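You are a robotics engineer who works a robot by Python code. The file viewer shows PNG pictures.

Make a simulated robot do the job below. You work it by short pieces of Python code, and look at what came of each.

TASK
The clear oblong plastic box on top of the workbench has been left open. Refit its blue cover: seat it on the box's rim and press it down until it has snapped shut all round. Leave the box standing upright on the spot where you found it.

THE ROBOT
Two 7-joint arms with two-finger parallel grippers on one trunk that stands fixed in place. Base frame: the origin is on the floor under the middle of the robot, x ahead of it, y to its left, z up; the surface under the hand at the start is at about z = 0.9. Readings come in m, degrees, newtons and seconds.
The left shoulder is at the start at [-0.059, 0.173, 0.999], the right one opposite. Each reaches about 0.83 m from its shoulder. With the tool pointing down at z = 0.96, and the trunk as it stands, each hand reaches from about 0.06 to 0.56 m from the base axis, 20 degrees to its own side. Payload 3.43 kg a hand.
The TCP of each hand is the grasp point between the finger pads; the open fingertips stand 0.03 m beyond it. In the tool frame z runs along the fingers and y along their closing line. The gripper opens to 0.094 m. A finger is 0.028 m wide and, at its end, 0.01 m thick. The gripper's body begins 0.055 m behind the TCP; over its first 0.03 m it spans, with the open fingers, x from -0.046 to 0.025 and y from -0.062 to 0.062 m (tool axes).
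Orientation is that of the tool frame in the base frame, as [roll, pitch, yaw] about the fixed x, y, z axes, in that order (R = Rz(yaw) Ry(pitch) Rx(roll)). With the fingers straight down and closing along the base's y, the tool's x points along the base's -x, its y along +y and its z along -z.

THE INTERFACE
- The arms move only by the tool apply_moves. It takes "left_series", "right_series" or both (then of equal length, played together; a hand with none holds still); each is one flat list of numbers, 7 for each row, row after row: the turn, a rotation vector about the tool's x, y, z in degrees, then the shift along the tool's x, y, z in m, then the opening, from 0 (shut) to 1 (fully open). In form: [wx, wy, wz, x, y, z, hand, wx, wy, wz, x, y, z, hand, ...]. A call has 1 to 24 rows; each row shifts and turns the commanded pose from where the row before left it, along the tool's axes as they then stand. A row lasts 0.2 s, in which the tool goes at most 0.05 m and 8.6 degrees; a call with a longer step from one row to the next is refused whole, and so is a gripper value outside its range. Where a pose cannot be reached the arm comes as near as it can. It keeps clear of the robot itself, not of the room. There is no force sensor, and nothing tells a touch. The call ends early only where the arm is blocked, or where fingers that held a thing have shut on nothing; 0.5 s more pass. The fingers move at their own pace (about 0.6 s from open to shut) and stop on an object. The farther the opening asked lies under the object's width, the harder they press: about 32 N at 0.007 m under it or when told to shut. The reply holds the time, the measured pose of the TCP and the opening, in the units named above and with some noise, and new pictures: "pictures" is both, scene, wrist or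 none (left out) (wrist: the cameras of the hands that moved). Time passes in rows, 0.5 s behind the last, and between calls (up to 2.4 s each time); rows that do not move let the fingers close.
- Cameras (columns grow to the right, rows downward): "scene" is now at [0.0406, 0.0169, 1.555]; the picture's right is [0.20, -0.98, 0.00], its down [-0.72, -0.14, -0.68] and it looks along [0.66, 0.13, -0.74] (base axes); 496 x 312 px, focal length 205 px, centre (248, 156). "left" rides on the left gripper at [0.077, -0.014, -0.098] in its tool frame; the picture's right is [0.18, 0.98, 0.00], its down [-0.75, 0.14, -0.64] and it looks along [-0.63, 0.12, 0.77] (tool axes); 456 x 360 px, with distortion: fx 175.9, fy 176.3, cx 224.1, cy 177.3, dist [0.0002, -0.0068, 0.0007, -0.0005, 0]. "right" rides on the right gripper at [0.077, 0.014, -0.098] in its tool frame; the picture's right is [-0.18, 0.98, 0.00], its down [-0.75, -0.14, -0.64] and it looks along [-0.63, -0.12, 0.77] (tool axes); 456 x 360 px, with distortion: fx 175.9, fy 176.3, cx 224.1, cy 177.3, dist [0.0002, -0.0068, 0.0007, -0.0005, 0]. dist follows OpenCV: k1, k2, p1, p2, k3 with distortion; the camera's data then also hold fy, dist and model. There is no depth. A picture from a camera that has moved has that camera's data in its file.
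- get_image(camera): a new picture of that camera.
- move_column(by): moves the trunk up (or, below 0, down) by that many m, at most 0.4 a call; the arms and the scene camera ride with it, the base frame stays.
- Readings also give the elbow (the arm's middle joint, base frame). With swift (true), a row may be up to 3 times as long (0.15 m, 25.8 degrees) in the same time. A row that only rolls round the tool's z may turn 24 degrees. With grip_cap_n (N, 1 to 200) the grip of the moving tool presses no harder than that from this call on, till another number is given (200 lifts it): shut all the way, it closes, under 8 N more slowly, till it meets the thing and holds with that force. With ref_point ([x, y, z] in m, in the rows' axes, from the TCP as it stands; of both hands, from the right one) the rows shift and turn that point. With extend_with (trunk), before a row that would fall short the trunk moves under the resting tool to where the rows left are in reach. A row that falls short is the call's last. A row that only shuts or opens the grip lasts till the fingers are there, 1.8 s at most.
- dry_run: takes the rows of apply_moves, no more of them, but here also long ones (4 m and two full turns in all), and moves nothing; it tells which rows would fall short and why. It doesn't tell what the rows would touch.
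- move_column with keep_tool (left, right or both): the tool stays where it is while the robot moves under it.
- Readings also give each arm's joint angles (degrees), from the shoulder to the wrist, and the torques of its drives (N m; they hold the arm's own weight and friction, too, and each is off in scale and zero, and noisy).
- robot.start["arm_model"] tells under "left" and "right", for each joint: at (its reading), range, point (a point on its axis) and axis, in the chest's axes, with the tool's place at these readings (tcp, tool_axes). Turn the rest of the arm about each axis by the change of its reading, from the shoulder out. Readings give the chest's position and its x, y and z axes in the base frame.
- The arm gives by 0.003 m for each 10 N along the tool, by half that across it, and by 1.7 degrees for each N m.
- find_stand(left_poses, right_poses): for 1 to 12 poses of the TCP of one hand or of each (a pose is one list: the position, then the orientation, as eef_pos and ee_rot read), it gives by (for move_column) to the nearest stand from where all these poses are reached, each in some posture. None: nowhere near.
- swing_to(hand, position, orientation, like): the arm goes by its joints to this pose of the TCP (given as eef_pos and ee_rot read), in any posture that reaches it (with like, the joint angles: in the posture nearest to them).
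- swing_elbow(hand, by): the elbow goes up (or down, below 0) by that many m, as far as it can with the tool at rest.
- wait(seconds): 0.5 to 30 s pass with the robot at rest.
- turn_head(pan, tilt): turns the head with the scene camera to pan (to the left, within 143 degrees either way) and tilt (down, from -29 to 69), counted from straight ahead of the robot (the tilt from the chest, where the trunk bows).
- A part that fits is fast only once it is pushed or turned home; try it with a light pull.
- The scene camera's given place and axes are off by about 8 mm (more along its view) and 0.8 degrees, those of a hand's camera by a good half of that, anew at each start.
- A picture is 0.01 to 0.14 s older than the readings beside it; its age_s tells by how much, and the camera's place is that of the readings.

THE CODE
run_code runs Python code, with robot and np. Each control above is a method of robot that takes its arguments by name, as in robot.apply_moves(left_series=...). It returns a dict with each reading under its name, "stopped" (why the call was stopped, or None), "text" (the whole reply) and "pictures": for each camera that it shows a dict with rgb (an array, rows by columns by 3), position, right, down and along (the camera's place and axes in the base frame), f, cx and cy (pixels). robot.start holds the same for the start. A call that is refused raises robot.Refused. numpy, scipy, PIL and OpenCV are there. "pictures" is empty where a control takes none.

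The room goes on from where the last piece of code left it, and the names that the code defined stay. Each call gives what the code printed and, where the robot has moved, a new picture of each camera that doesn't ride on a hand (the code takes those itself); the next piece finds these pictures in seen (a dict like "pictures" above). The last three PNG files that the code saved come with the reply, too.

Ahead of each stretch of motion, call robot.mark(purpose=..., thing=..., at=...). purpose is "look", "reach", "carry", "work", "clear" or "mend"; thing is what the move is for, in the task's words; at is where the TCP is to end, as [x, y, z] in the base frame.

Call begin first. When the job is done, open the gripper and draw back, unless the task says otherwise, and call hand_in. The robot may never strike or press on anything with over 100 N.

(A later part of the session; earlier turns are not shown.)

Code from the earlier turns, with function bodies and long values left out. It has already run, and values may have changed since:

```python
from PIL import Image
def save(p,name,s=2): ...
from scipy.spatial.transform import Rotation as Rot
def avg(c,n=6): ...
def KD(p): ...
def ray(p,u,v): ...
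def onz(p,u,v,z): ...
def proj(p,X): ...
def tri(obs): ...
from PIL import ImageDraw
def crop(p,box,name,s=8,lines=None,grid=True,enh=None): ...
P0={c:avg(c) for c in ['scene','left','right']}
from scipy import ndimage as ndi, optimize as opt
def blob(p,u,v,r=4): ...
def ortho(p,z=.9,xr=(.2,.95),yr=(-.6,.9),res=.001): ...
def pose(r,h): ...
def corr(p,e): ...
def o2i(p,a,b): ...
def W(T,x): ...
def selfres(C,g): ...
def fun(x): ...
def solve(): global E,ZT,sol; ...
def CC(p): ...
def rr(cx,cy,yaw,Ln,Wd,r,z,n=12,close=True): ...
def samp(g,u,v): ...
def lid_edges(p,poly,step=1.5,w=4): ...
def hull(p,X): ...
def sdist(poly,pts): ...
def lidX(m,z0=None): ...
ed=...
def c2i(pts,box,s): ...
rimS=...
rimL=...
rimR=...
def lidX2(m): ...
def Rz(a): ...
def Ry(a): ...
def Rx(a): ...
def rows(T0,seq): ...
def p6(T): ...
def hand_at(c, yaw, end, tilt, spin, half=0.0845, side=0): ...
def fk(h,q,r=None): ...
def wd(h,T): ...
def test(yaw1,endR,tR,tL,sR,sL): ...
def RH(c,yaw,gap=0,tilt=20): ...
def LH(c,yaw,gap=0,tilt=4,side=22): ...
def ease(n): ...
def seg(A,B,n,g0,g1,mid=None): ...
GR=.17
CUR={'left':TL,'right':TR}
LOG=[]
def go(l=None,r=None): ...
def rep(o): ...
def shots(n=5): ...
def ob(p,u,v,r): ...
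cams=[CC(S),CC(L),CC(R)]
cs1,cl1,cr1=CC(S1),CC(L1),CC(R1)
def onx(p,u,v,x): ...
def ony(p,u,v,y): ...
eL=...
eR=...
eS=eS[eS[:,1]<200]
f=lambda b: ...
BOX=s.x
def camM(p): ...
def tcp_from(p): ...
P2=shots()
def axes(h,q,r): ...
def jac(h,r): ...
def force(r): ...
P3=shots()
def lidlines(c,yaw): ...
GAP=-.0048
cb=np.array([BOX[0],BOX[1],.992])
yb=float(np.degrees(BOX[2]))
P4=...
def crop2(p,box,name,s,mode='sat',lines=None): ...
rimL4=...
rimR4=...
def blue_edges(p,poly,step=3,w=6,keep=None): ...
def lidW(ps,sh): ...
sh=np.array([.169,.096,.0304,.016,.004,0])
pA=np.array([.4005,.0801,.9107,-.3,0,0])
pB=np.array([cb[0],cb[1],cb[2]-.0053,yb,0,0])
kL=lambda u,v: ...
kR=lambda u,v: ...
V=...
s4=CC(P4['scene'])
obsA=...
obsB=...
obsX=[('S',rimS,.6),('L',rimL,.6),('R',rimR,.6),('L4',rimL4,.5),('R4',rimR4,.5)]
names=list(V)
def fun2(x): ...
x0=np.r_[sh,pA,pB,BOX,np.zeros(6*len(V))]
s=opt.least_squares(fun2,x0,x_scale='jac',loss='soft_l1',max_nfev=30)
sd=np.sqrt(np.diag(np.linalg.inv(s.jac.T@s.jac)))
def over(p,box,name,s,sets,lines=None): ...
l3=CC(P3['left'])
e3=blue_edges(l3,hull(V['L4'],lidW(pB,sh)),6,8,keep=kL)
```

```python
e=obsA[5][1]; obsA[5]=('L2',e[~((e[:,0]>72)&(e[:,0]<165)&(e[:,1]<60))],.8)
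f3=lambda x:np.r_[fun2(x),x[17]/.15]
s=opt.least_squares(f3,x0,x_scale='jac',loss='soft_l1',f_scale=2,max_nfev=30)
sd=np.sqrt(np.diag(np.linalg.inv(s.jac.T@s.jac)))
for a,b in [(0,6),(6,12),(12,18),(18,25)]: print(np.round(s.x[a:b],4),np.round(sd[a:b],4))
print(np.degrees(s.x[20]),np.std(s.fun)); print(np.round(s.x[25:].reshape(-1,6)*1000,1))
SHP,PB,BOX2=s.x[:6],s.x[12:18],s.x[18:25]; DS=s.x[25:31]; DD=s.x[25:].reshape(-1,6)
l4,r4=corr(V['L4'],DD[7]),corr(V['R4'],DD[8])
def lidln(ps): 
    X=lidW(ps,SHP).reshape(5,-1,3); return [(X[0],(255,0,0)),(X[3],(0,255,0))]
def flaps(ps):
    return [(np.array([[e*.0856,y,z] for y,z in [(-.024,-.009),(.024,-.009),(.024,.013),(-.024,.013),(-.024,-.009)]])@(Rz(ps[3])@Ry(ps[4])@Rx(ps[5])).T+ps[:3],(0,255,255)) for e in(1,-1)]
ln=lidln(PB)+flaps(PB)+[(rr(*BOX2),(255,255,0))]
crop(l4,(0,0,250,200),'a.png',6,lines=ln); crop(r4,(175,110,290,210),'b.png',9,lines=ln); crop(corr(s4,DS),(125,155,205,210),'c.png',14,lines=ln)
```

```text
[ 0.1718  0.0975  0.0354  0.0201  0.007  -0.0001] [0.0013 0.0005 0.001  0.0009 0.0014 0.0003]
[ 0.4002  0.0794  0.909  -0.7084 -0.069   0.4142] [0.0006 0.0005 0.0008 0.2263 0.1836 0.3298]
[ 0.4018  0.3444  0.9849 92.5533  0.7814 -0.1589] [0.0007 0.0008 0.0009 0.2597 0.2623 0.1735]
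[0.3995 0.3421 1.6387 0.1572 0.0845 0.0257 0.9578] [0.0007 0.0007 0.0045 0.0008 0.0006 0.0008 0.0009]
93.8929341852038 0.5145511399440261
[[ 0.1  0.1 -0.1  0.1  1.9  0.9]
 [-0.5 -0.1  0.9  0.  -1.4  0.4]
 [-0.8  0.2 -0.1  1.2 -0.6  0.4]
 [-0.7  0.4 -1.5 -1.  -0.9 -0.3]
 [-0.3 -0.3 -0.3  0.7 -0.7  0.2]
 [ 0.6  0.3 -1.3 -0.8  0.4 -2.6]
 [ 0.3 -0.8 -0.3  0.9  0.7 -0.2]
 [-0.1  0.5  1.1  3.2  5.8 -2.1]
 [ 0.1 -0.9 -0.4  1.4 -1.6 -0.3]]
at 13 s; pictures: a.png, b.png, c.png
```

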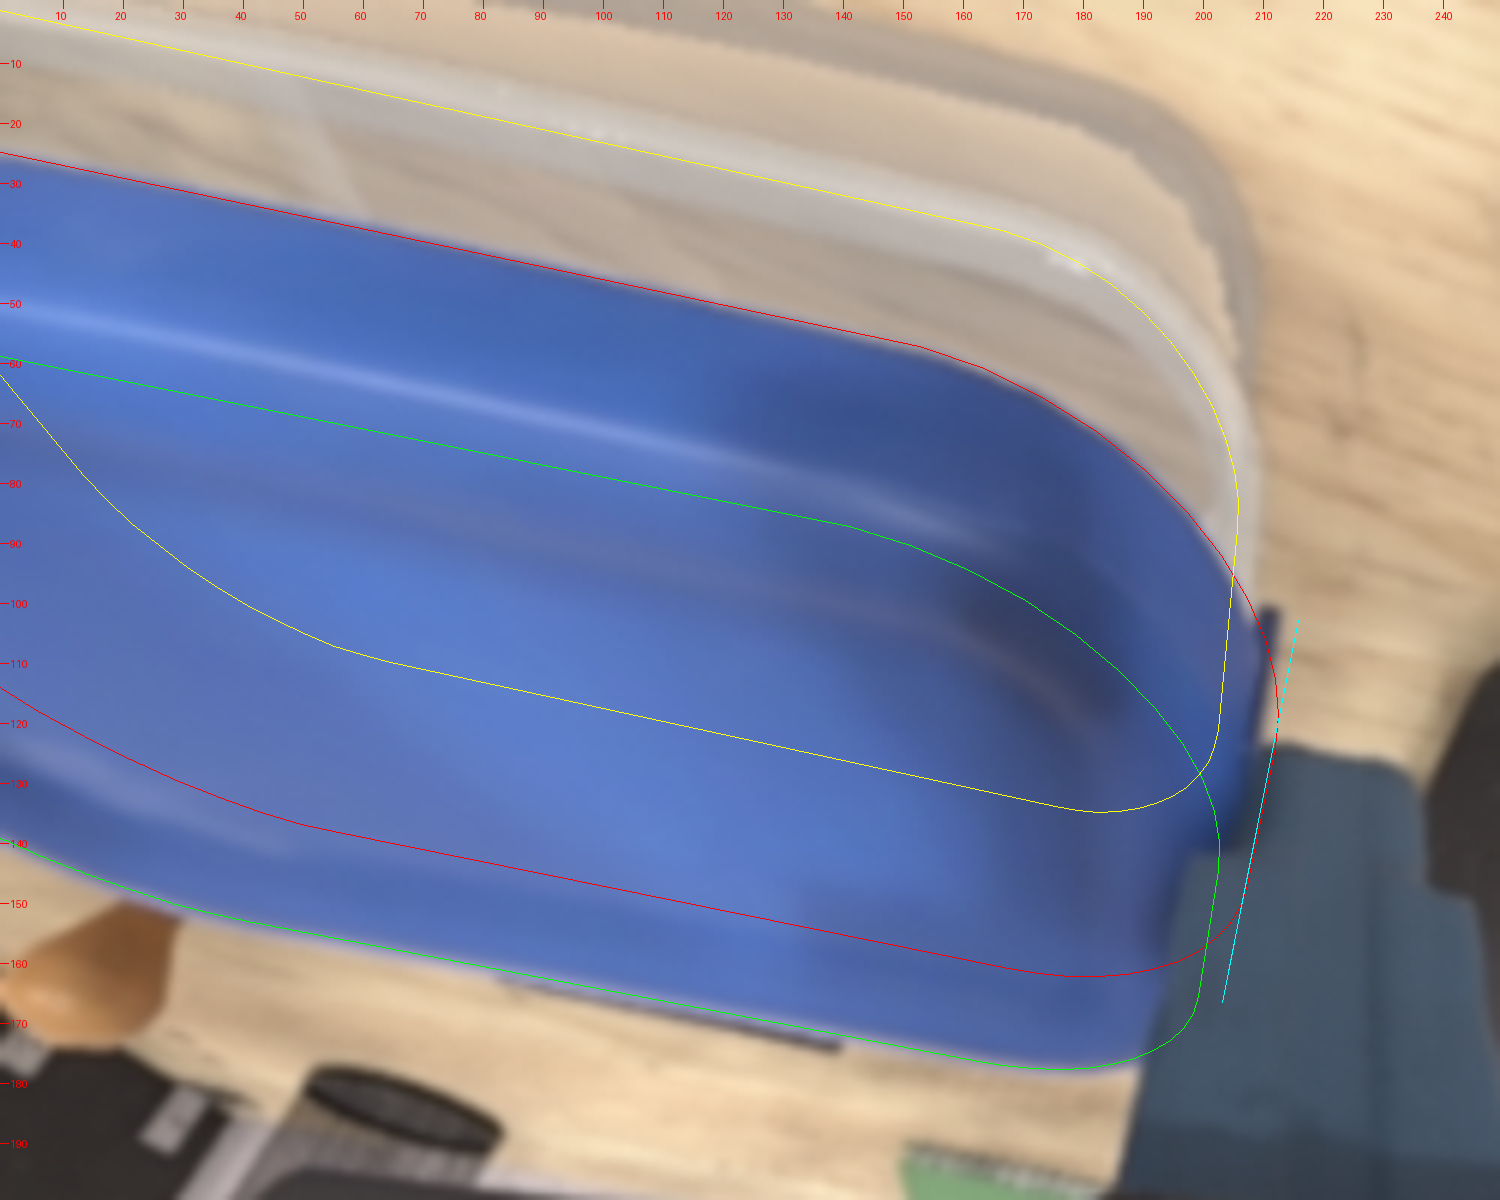

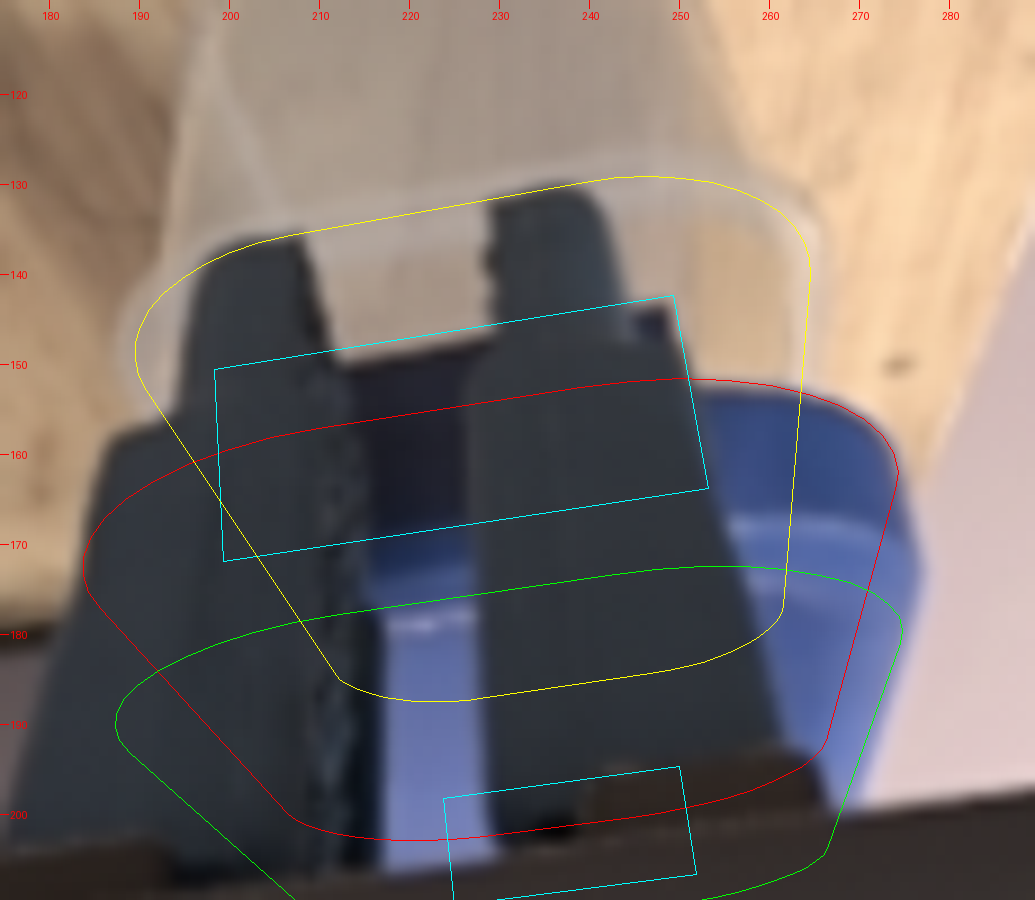

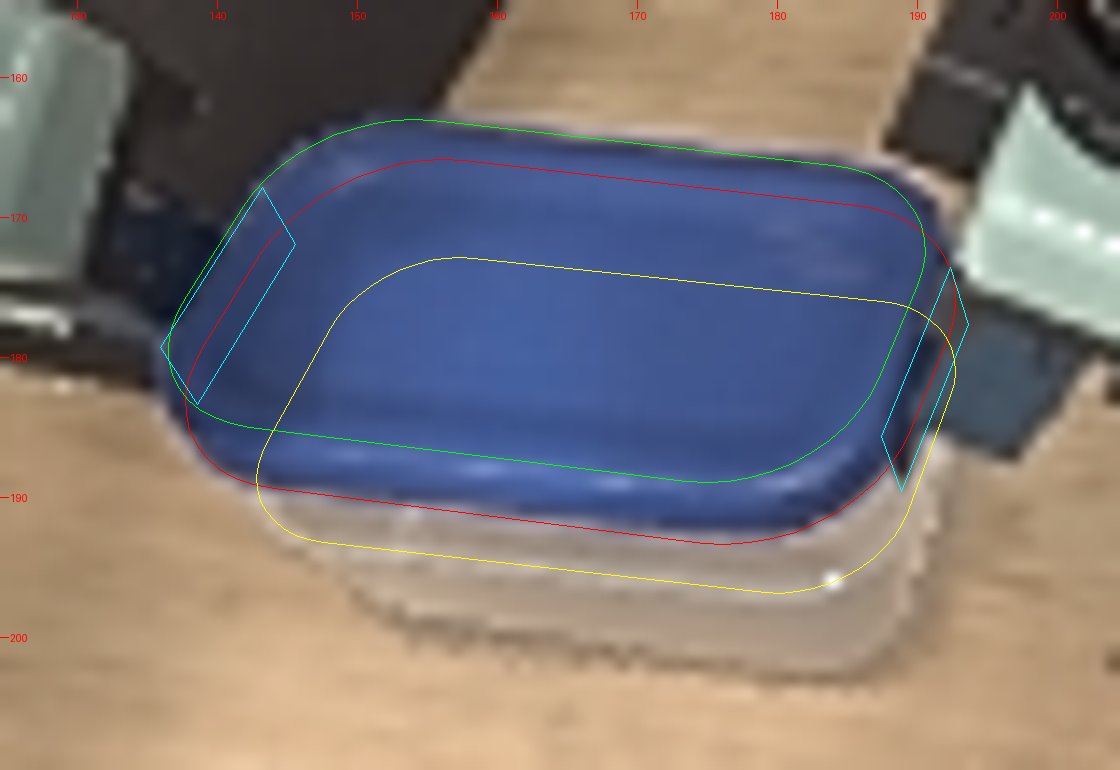

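```python
fcA=[('S',-1,-1,(246.2,230.5),.7),('L',-1,-1,(115.5,89.8),.6),('R',-1,-1,(232,95.5),.6),('R1',-1,-1,(201.5,132.5),.4),('S',-1,1,(231.7,228.2),.7),('L',-1,1,(139,94),.6),('R',-1,1,(258.3,90),.6),('R1',-1,1,(245.6,124.3),.4),('R2',-1,1,(248,143.8),.5),('L1',1,1,(199.3,62.5),.5),('L2',1,1,(212.7,100.3),.5)]
fcB=[('L4',1,1,(212.8,100.3),.3),('R4',-1,1,(248.7,143.1),.3),('S',-1,1,(189,189),.7)]
flB=[('L4',1,[(210.3,121)]),('R4',-1,[(212.5,149.8),(228,146.9)])]
def PR(ps): return Rz(ps[3])@Ry(ps[4])@Rx(ps[5])
def fun3(x,k):
    sh,pA,pB,b=x[:6],x[6:12],x[12:18],x[18:25]; fl=x[25:28]; D=x[28:].reshape(-1,6)
    C={n:corr(V[n],d) for n,d in zip(names,D)}
    res=[(D/np.array([.001]*3+[.0025]*3)).ravel(),pA[4:]/.15,[pB[5]/.4,(sh[4]-.005)/.001,sh[5]/.001,(sh[0]/2-fl[0]+.0008)/.0004,(sh[0]-sh[1]-b[3]+b[4])/.0007]]
    XA,XB=lidW(pA,sh),lidW(pB,sh)
    res+=[sdist(hull(C[n],XA),e)/s/k for n,e,s in obsA]+[sdist(hull(C[n],XB),e)/s/k for n,e,s in obsB]+[sdist(proj(C[n],rr(*b)),e)/s for n,e,s in obsX]
    for ps,fc in [(pA,fcA),(pB,fcB)]:
        res+=[(proj(C[n],ps[:3]+PR(ps)@(fl*[e,sy,1]))[0]-uv)/s for n,e,sy,uv,s in fc]
    for n,e,pts in flB:
        a,b_=proj(C[n],np.array([pB[:3]+PR(pB)@(fl*[e,sy,1]) for sy in(1,-1)])); t=(b_-a)/np.linalg.norm(b_-a)
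        res.append((np.array(pts)-a)@[t[1],-t[0]]/.4)
    return np.concatenate(res)
for k in [1.5,4]:
    s=opt.least_squares(fun3,np.r_[sh,pA,pB,BOX,.0852,.024,-.009,np.zeros(6*len(V))],args=(k,),x_scale='jac',loss='soft_l1',f_scale=2,max_nfev=25)
    sd=np.sqrt(np.diag(np.linalg.inv(s.jac.T@s.jac)))
    for a,b in [(0,6),(6,12),(12,18),(18,25),(25,28)]: print(np.round(s.x[a:b],4),np.round(sd[a:b],4))
    print(np.degrees(s.x[20]),np.std(s.fun),'rel',(s.x[12:14]-s.x[18:20])*1000,s.x[15]-np.degrees(s.x[20])); print(np.round(s.x[28:].reshape(-1,6)[-2:]*1000,1),np.round(s.fun[-9:],1))
```

```text
[ 0.1683  0.0966  0.0328  0.0193  0.0055 -0.0005] [0.001  0.0006 0.0008 0.0008 0.0009 0.0003]
[ 0.4002  0.0793  0.909  -0.7397 -0.069   0.002 ] [0.0005 0.0005 0.0008 0.2021 0.1351 0.1442]
[ 0.4016  0.344   0.9852 93.2019  0.5506 -0.9938] [0.0007 0.0007 0.0009 0.2566 0.2889 0.3965]
[0.3995 0.3421 1.6386 0.1568 0.0848 0.0259 0.9578] [0.0007 0.0006 0.0043 0.0007 0.0006 0.0008 0.0009]
[ 0.084   0.0246 -0.0084] [0.0003 0.0002 0.0005]
93.8859922787875 0.4647143638048003 rel [2.08875077 1.92382098] -0.6841194924599705
[[ 0.2  0.7  0.3  1.   1.8 -1.8]
 [ 0.1 -1.  -0.1  0.7 -0.9  0. ]] [ 0.6  1.9  1.   0.1 -0.4  0.7  1.4  0.2 -0. ]
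[ 0.1674  0.096   0.0324  0.0192  0.005  -0.0006] [0.001  0.001  0.001  0.0011 0.001  0.0006]
[ 0.4002  0.0796  0.909  -0.559  -0.0318 -0.006 ] [0.0006 0.0006 0.0011 0.284  0.1453 0.1472]
[ 0.4005  0.344   0.9855 94.0196  0.2512 -0.2917] [0.0008 0.0008 0.0012 0.4063 0.5376 0.3708]
[0.3991 0.3424 1.6399 0.1566 0.085  0.0263 0.9582] [0.0007 0.0007 0.0043 0.0007 0.0006 0.0008 0.0009]
[ 0.0843  0.0245 -0.0074] [0.0004 0.0003 0.0007]
93.95839704295419 0.2960655462967724 rel [1.42303817 1.58576042] 0.06123913426243632
[[ 0.3  0.3  0.3  0.2  0.7 -0.7]
 [ 0.2 -0.4 -0.2  0.4  0.2  0.1]] [ 0.4  0.5  0.2  0.3 -0.1  0.5  0.6  0.4  0. ]
at 13 s; pictures: none, as the robot has not moved
```

```python
X4=s.x.copy(); SHP,BOX2,FLP=X4[:6],X4[18:25],X4[25:28]; DS=X4[28:34]
cc=cb+[-.0015,-.0015,0]; yc=yb+.2
def both(ws): return go([LH(c,y,g)+(0,) for c,y,g in ws],[RH(c,y,g,28)+(GR,) for c,y,g in ws])
def at(z): return np.array([cc[0],cc[1],z])
robot.mark(purpose='carry',thing='blue cover',at=[float(v) for v in RH(at(.955),yc,GAP,28)[0]])
o=both([(at(z),yc,GAP) for z in [.989,.983,.977,.972,.969]]); force(o)
def look(n=5):
    P=shots(n)
    ln=[(rr(*BOX2),(255,255,0))]
    crop(CC(P['left']),(0,0,280,200),'a.png',5,lines=ln); crop(CC(P['right']),(165,90,300,215),'b.png',8,lines=ln); crop(corr(CC(P['scene']),DS),(120,150,215,215),'c.png',12,lines=ln)
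    return P
P5=look()
```

```text
stopped None t 14.4 chest [-0.0896, 0.0001, 1.0039]
left [0.3806 0.4375 0.9928] err mm [-1.6  3.8 -0.5] deg [1.01 0.34 0.18] open 0.0002 
   q [49.8, 7.8, 25.4, 90.1, -6.7, 47.8, -23.4] tq [-5.87, -12.78, 5.99, -3.12, 1.53, 0.23, 0.01]
right [0.406  0.2335 0.9886] err mm [-0.2 -3.3 -0.7] deg [-0.8   0.04 -0.48] open 0.0152 
   q [-30.7, 56.2, 24.1, 50.2, -20.1, 67.6, -47.3] tq [-10.62, -15.41, 5.92, -4.29, 1.56, -1.45, 0.19]
left pushes with [ 1.8 -7.8 -0.3] resid [ 0.67 -0.31 -0.11  0.31  0.05 -0.02  0.01]
right pushes with [-0.3  9.8 -1.3] resid [ 0.74  0.15 -0.43 -0.22  0.07 -0.    0.04]
at 14 s; pictures: scene, a.png, b.png, c.png
```

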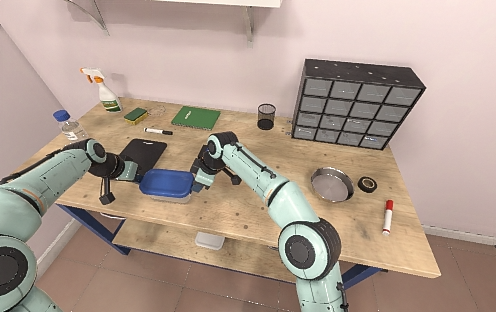

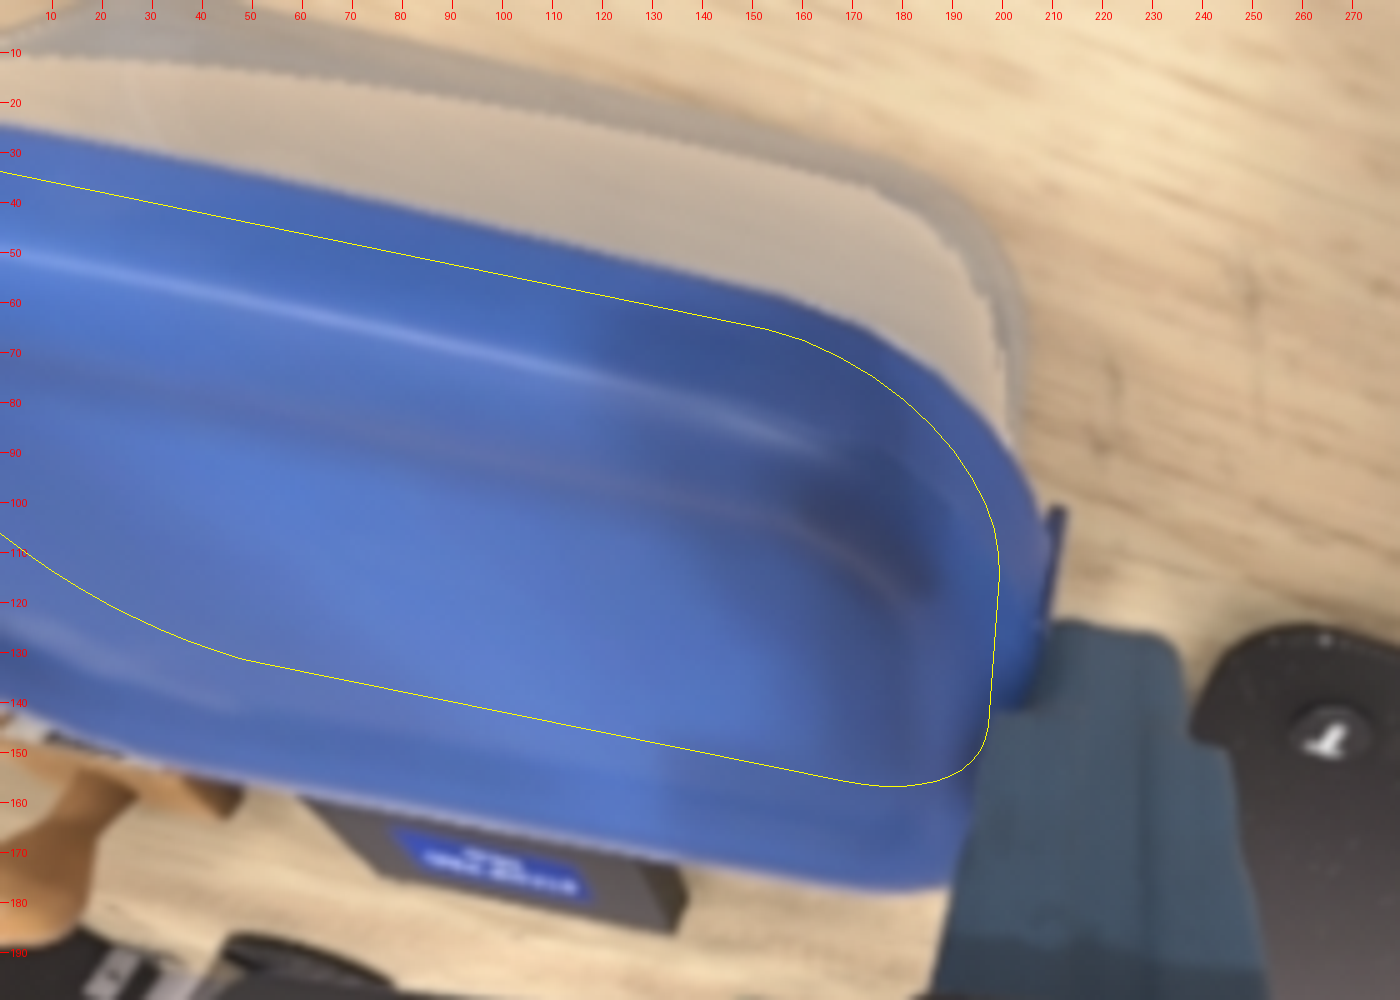

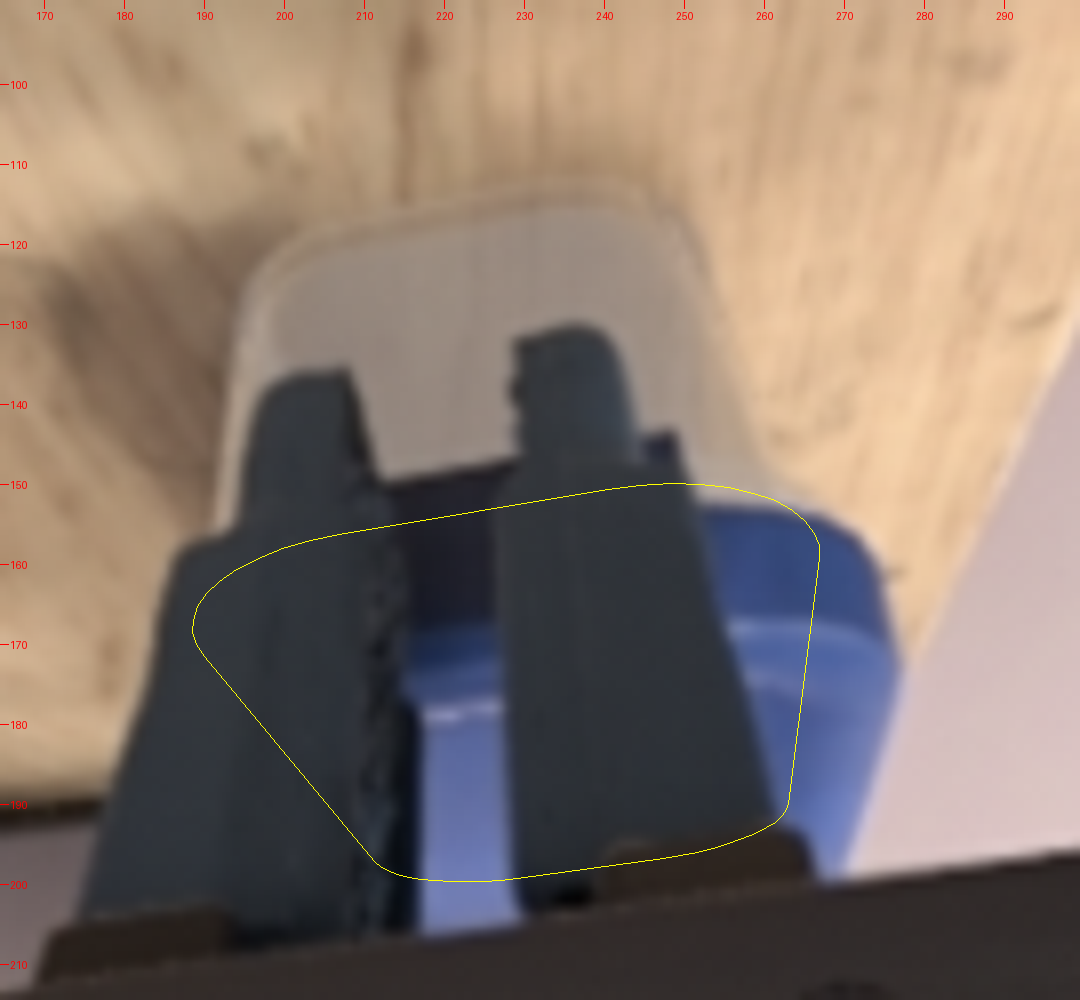

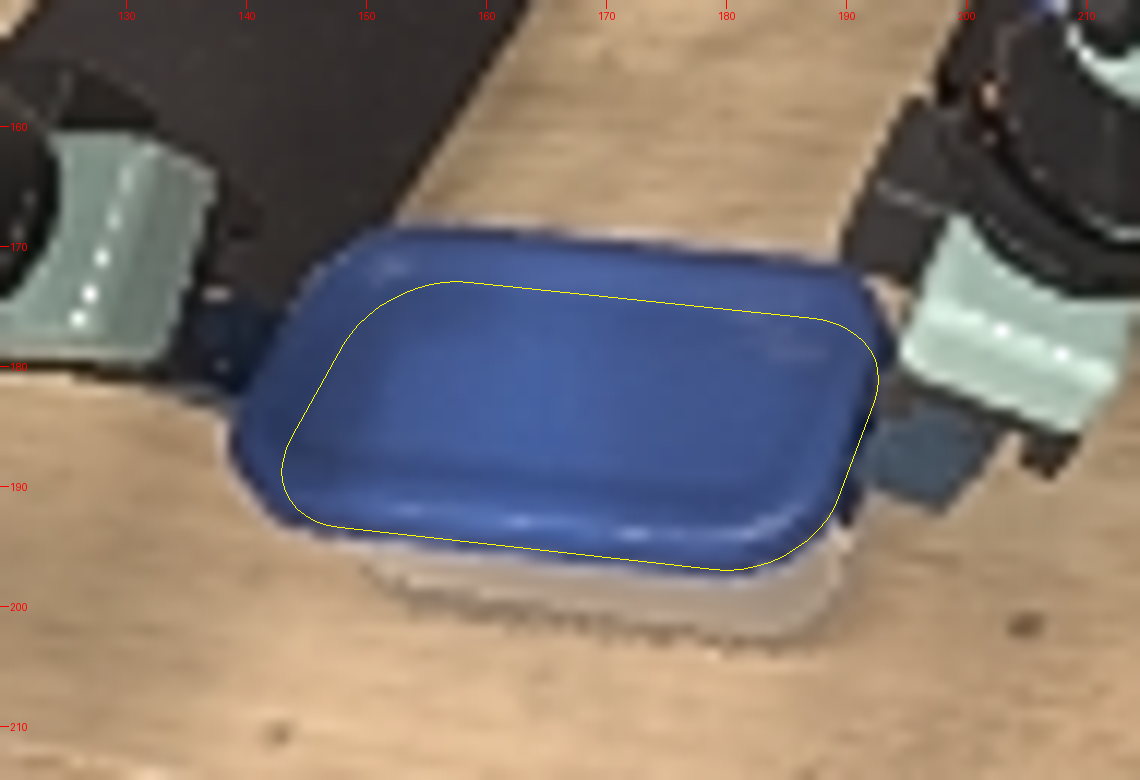

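```python
o=both([(at(z),yc,GAP) for z in [.966,.963,.960,.957,.955]]); force(o)
P6=look()
```

```text
stopped None t 15.8 chest [-0.0901, -0.0003, 1.0039]
left [0.3826 0.4381 0.9833] err mm [0.4 4.4 4. ] deg [ 0.96 -0.16  0.44] open 0.0002 
   q [49.8, 8.2, 25.1, 91.3, -6.8, 45.8, -23.5] tq [-6.1, -8.06, 5.58, -0.1, 1.3, 1.05, 0.02]
right [0.4059 0.2329 0.9758] err mm [-0.3 -3.9  0.5] deg [-0.8   0.04 -0.48] open 0.0152 
   q [-29.9, 56.6, 23.9, 51.9, -20.2, 65.6, -47.6] tq [-10.74, -15.33, 6.18, -4.25, 1.55, -1.5, 0.16]
left pushes with [ 1.8 -9.  -9.1] resid [-0.08  0.06  0.22 -0.05 -0.02  0.    0.02]
right pushes with [-0.2 10.2 -1.6] resid [ 0.73  0.13 -0.34 -0.19  0.07 -0.    0.01]
at 16 s; pictures: scene, a.png, b.png, c.png
```

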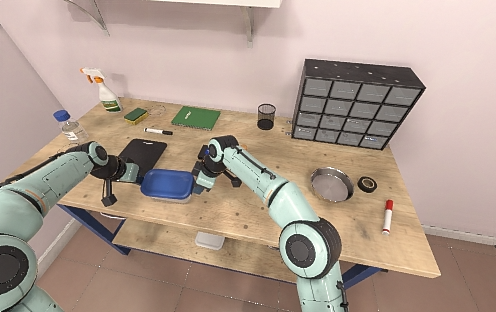

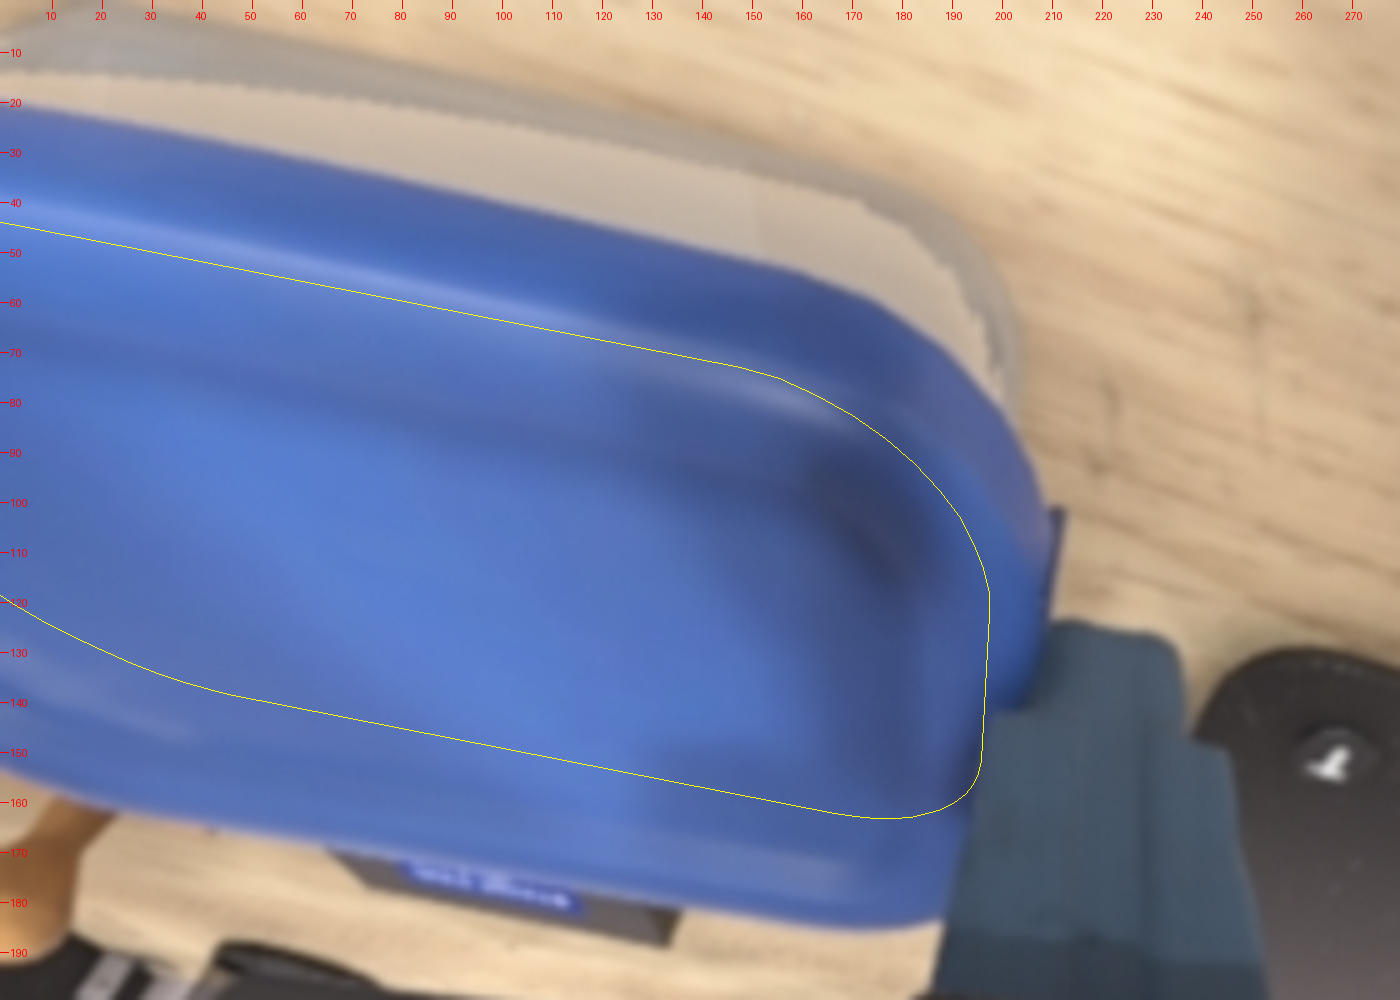

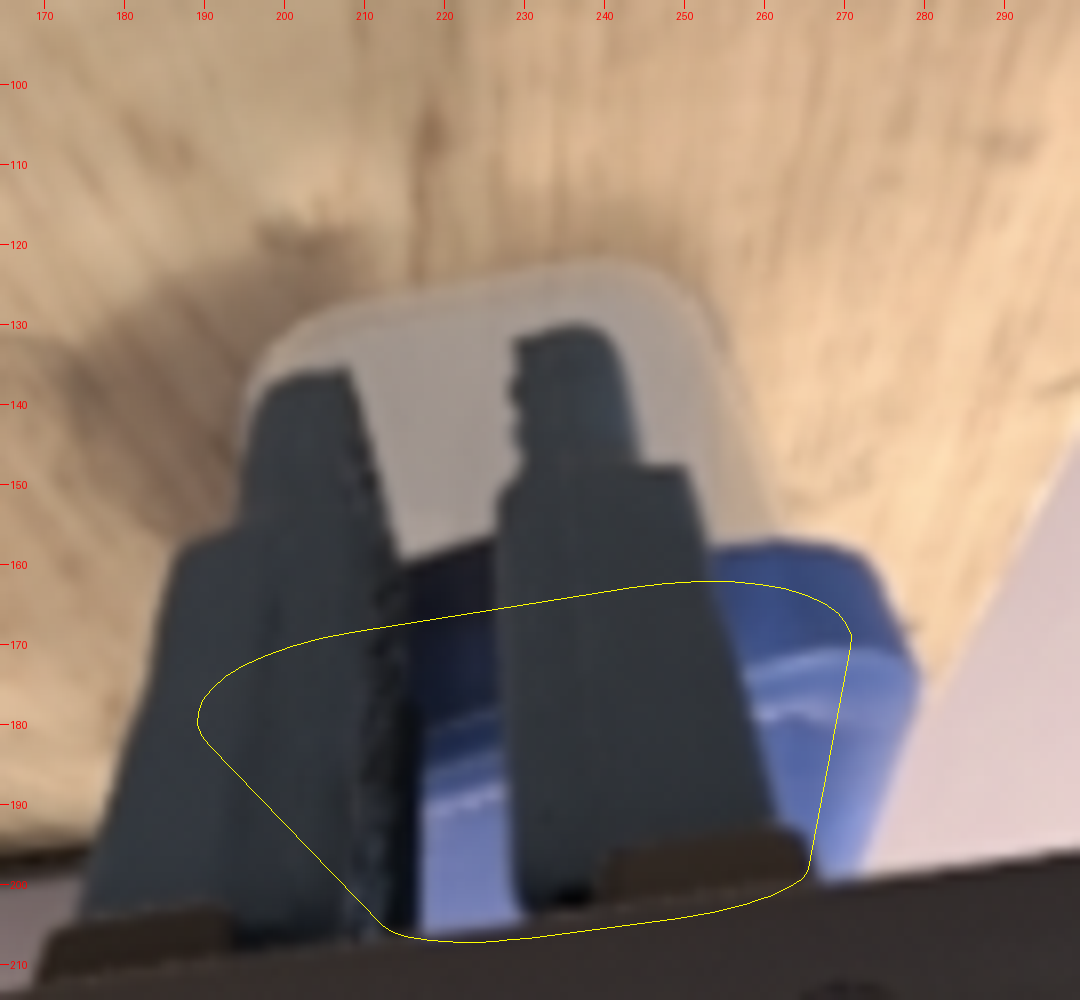

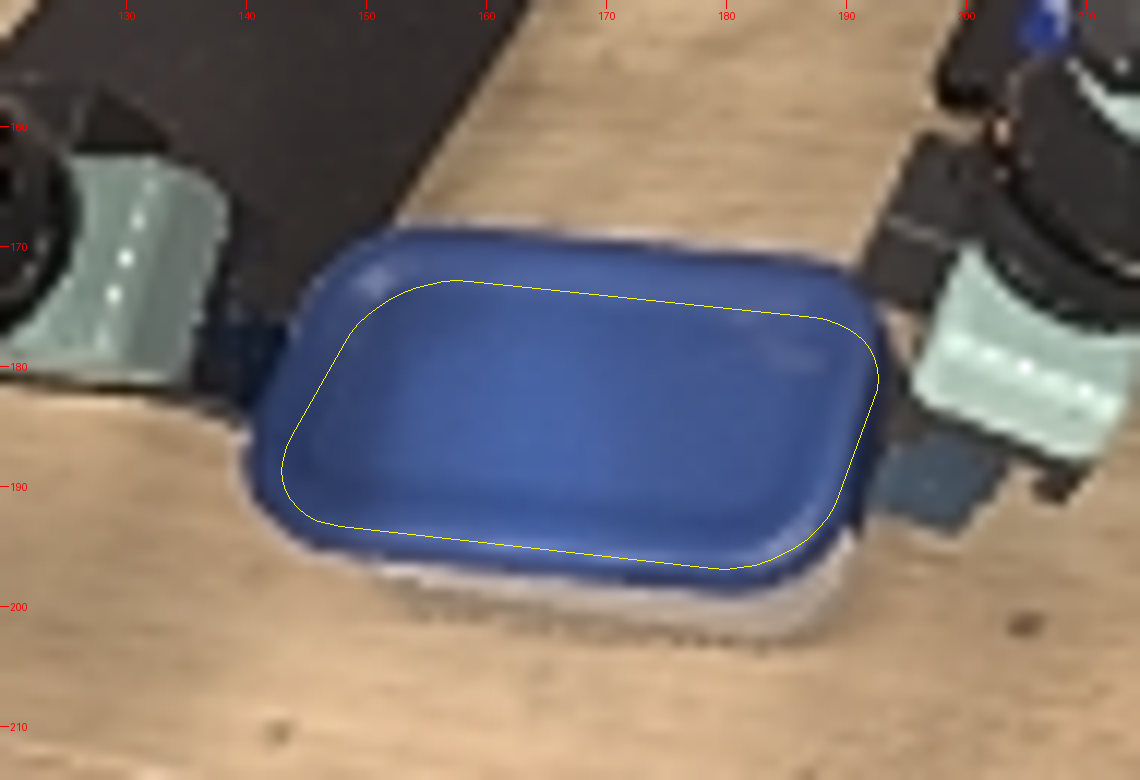

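```python
def fitlid(P,p0,extra=(),kl=None,kr=None,show=True):
    Cs=[corr(CC(P['scene']),DS),CC(P['left']),CC(P['right'])]
    ps=np.array(p0,float); D=np.zeros(12)
    for it in range(3):
        C=[Cs[0],corr(Cs[1],D[:6]),corr(Cs[2],D[6:])]
        ee=[blue_edges(C[0],hull(C[0],lidW(ps,SHP)),2,2.5),blue_edges(C[1],hull(C[1],lidW(ps,SHP)),6,8 if it==0 else 4,keep=kl or kL),blue_edges(C[2],hull(C[2],lidW(ps,SHP)),3,5 if it==0 else 4,keep=kr or kR)]
        def f(x):
            C=[Cs[0],corr(Cs[1],x[6:12]),corr(Cs[2],x[12:])];X=lidW(x[:6],SHP)
            res=[x[6:]/np.array(([.001]*3+[.0025]*3)*2)]+[sdist(hull(c,X),e)/s for c,e,s in zip(C,ee,[1.2,1.5,1]) if len(e)]
            res+=[(proj(C[n],x[:3]+PR(x[:6])@(FLP*[e,sy,1]))[0]-uv)/.4 for n,e,sy,uv in extra]
            return np.concatenate(res)
        s=opt.least_squares(f,np.r_[ps,D],x_scale='jac',loss='soft_l1'); ps,D=s.x[:6],s.x[6:]
    rel=Rz(-np.degrees(BOX2[2]))@(ps[:3]-[BOX2[0],BOX2[1],0])
    print('lid',np.round(ps,4),'rel (along,toward robot) mm',np.round(rel[:2]*1000,1),'yaw',round(ps[3]-np.degrees(BOX2[2]),2),'rms',np.std(s.fun).round(2),[len(e) for e in ee],np.round(D*1000,1))
    if show:
        C=[Cs[0],corr(Cs[1],D[:6]),corr(Cs[2],D[6:])]
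        ln=lidln(ps)+flaps(ps)+[(rr(*BOX2),(255,255,0))]
        over(C[1],(0,0,280,200),'a.png',5,[(ee[1],(255,0,255))] if len(ee[1]) else [],ln); over(C[2],(165,90,300,215),'b.png',8,[(ee[2],(255,0,255))] if len(ee[2]) else [],ln); over(C[0],(120,150,215,215),'c.png',12,[(ee[0],(255,0,255))],ln)
    return ps
def flaps(ps):
    return [(np.array([[e*FLP[0],y,z] for y,z in [(-.0245,FLP[2]),(.0245,FLP[2]),(.0245,.014),(-.0245,.014),(-.0245,FLP[2])]])@PR(ps).T+ps[:3],(0,255,255)) for e in(1,-1)]
p5=fitlid(P5,[.399,.3425,.9625,94,0,0],[(1,1,1,(212.8,100.6)),(2,-1,1,(248.9,143))],show=False)
p6_=fitlid(P6,[.399,.3425,.957,94,2,-9],[(1,1,1,(212.6,100.8))])
```

```text
lid [ 0.3996  0.3435  0.9615 93.1748  0.5877 -1.3526] rel (along,toward robot) mm [ 1.1 -0.6] yaw -0.78 rms 0.53 [58, 50, 20] [-0.3  1.7 -0.2 -0.5  0.4 -1.2 -0.2 -0.4  0.5  0.5 -0.9  0.2]
lid [  0.4004   0.3437   0.9571  92.4668   1.6995 -11.6565] rel (along,toward robot) mm [ 1.2 -1.4] yaw -1.49 rms 0.44 [60, 52, 20] [ 0.1  2.3  0.1 -0.5  0.5 -1.2  0.  -1.  -0.2  0.8 -0.1 -0.1]
at 16 s; pictures: a.png, b.png, c.png
```

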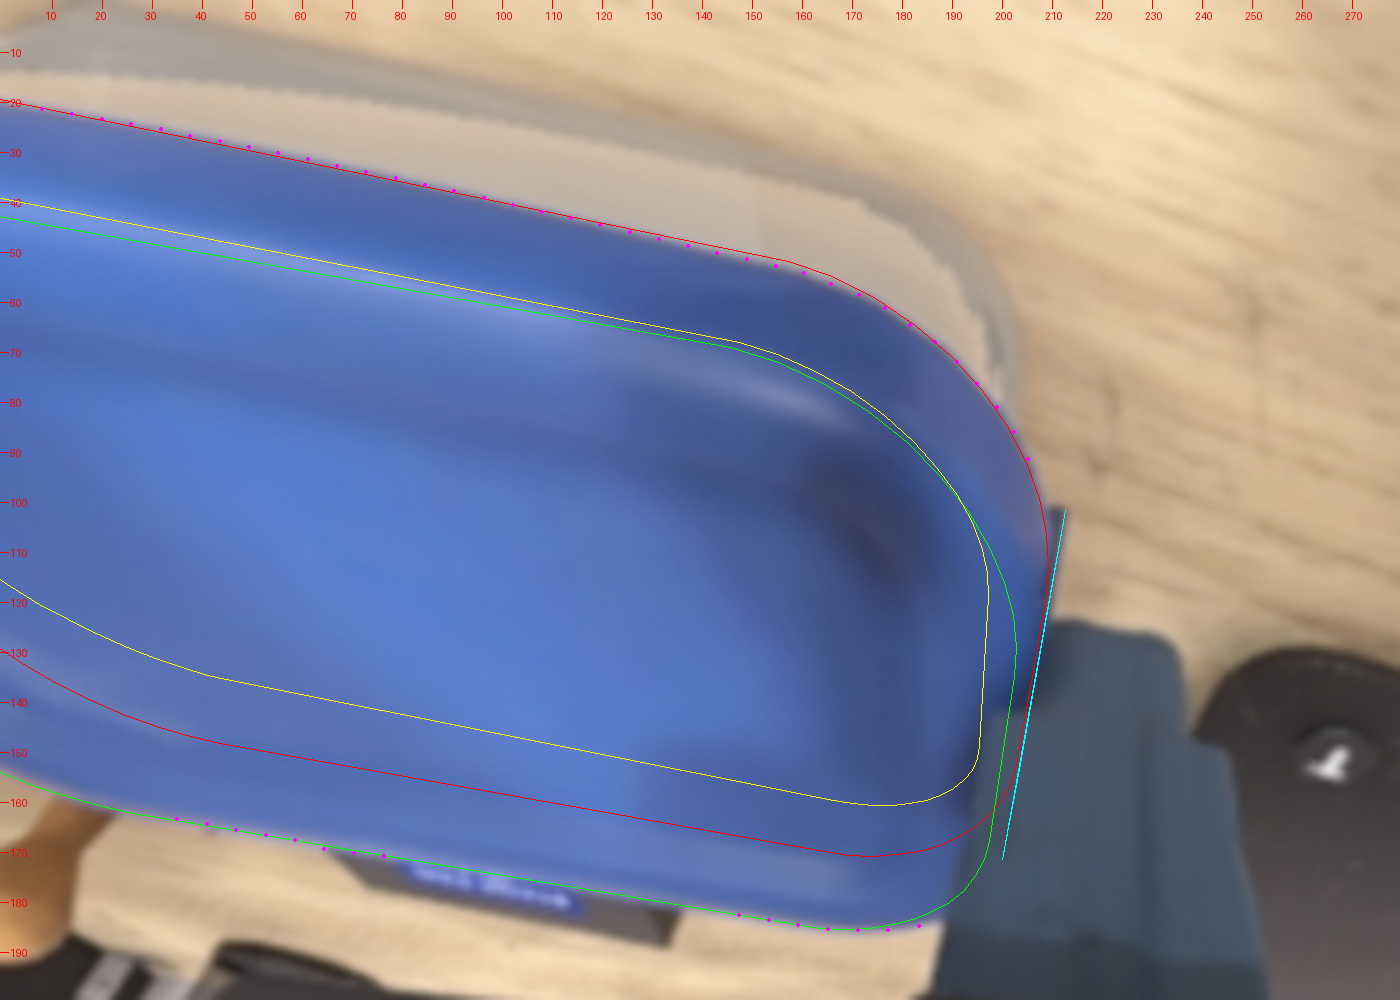

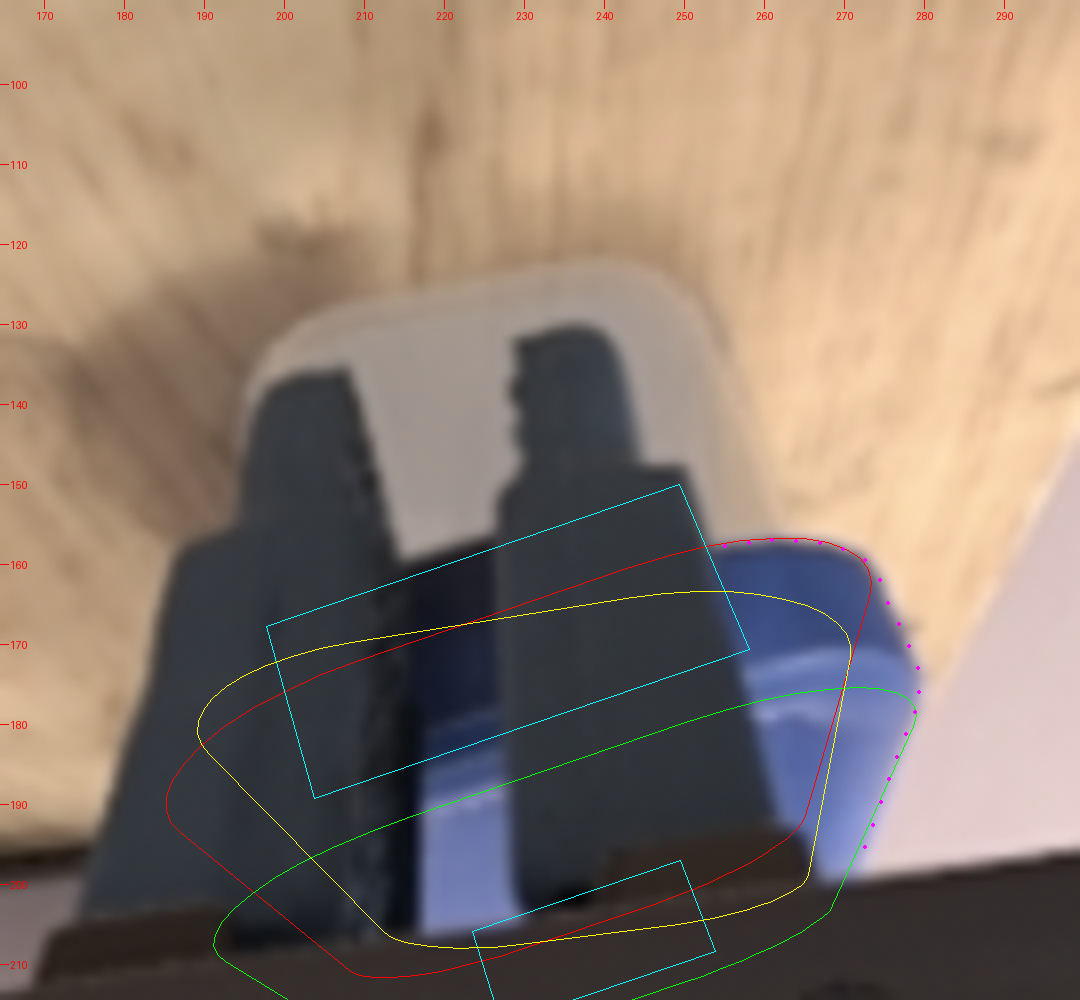

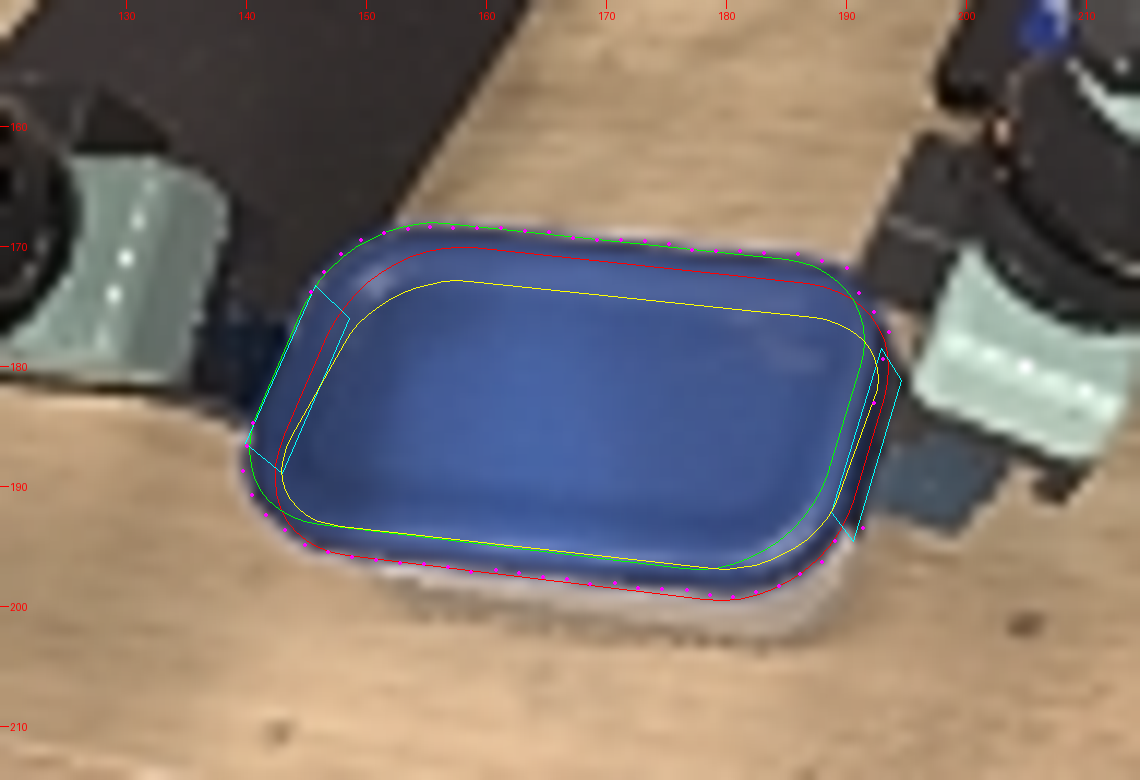

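```python
ims=[crop(P_['scene'],(135,180,205,212),'t.png',10,enh=(35,99.5)) for P_ in (P0,P4,P5,P6)]
W_,H_=ims[0].size; im=Image.new('RGB',(2*W_,2*H_))
for i,a in enumerate(ims): im.paste(a,(i%2*W_,i//2*H_))
im.save('a.png')
def enh(a,lo=110,hi=240): return np.clip((a.astype(float)-lo)/(hi-lo)*255,0,255).astype(np.uint8)
Image.fromarray(np.concatenate([enh(ortho(CC(P_['right']),z=.9005,xr=(.31,.49),yr=(.2,.34),res=.0003)) for P_ in (P4,P5,P6)],1)).save('b.png')
Image.fromarray(np.concatenate([enh(ortho(CC(P_['left']),z=.9005,xr=(.33,.43),yr=(.25,.52),res=.00027)) for P_ in (P4,P5,P6)],0)).save('c.png')
```

```text
at 16 s; pictures: a.png, b.png, c.png
```

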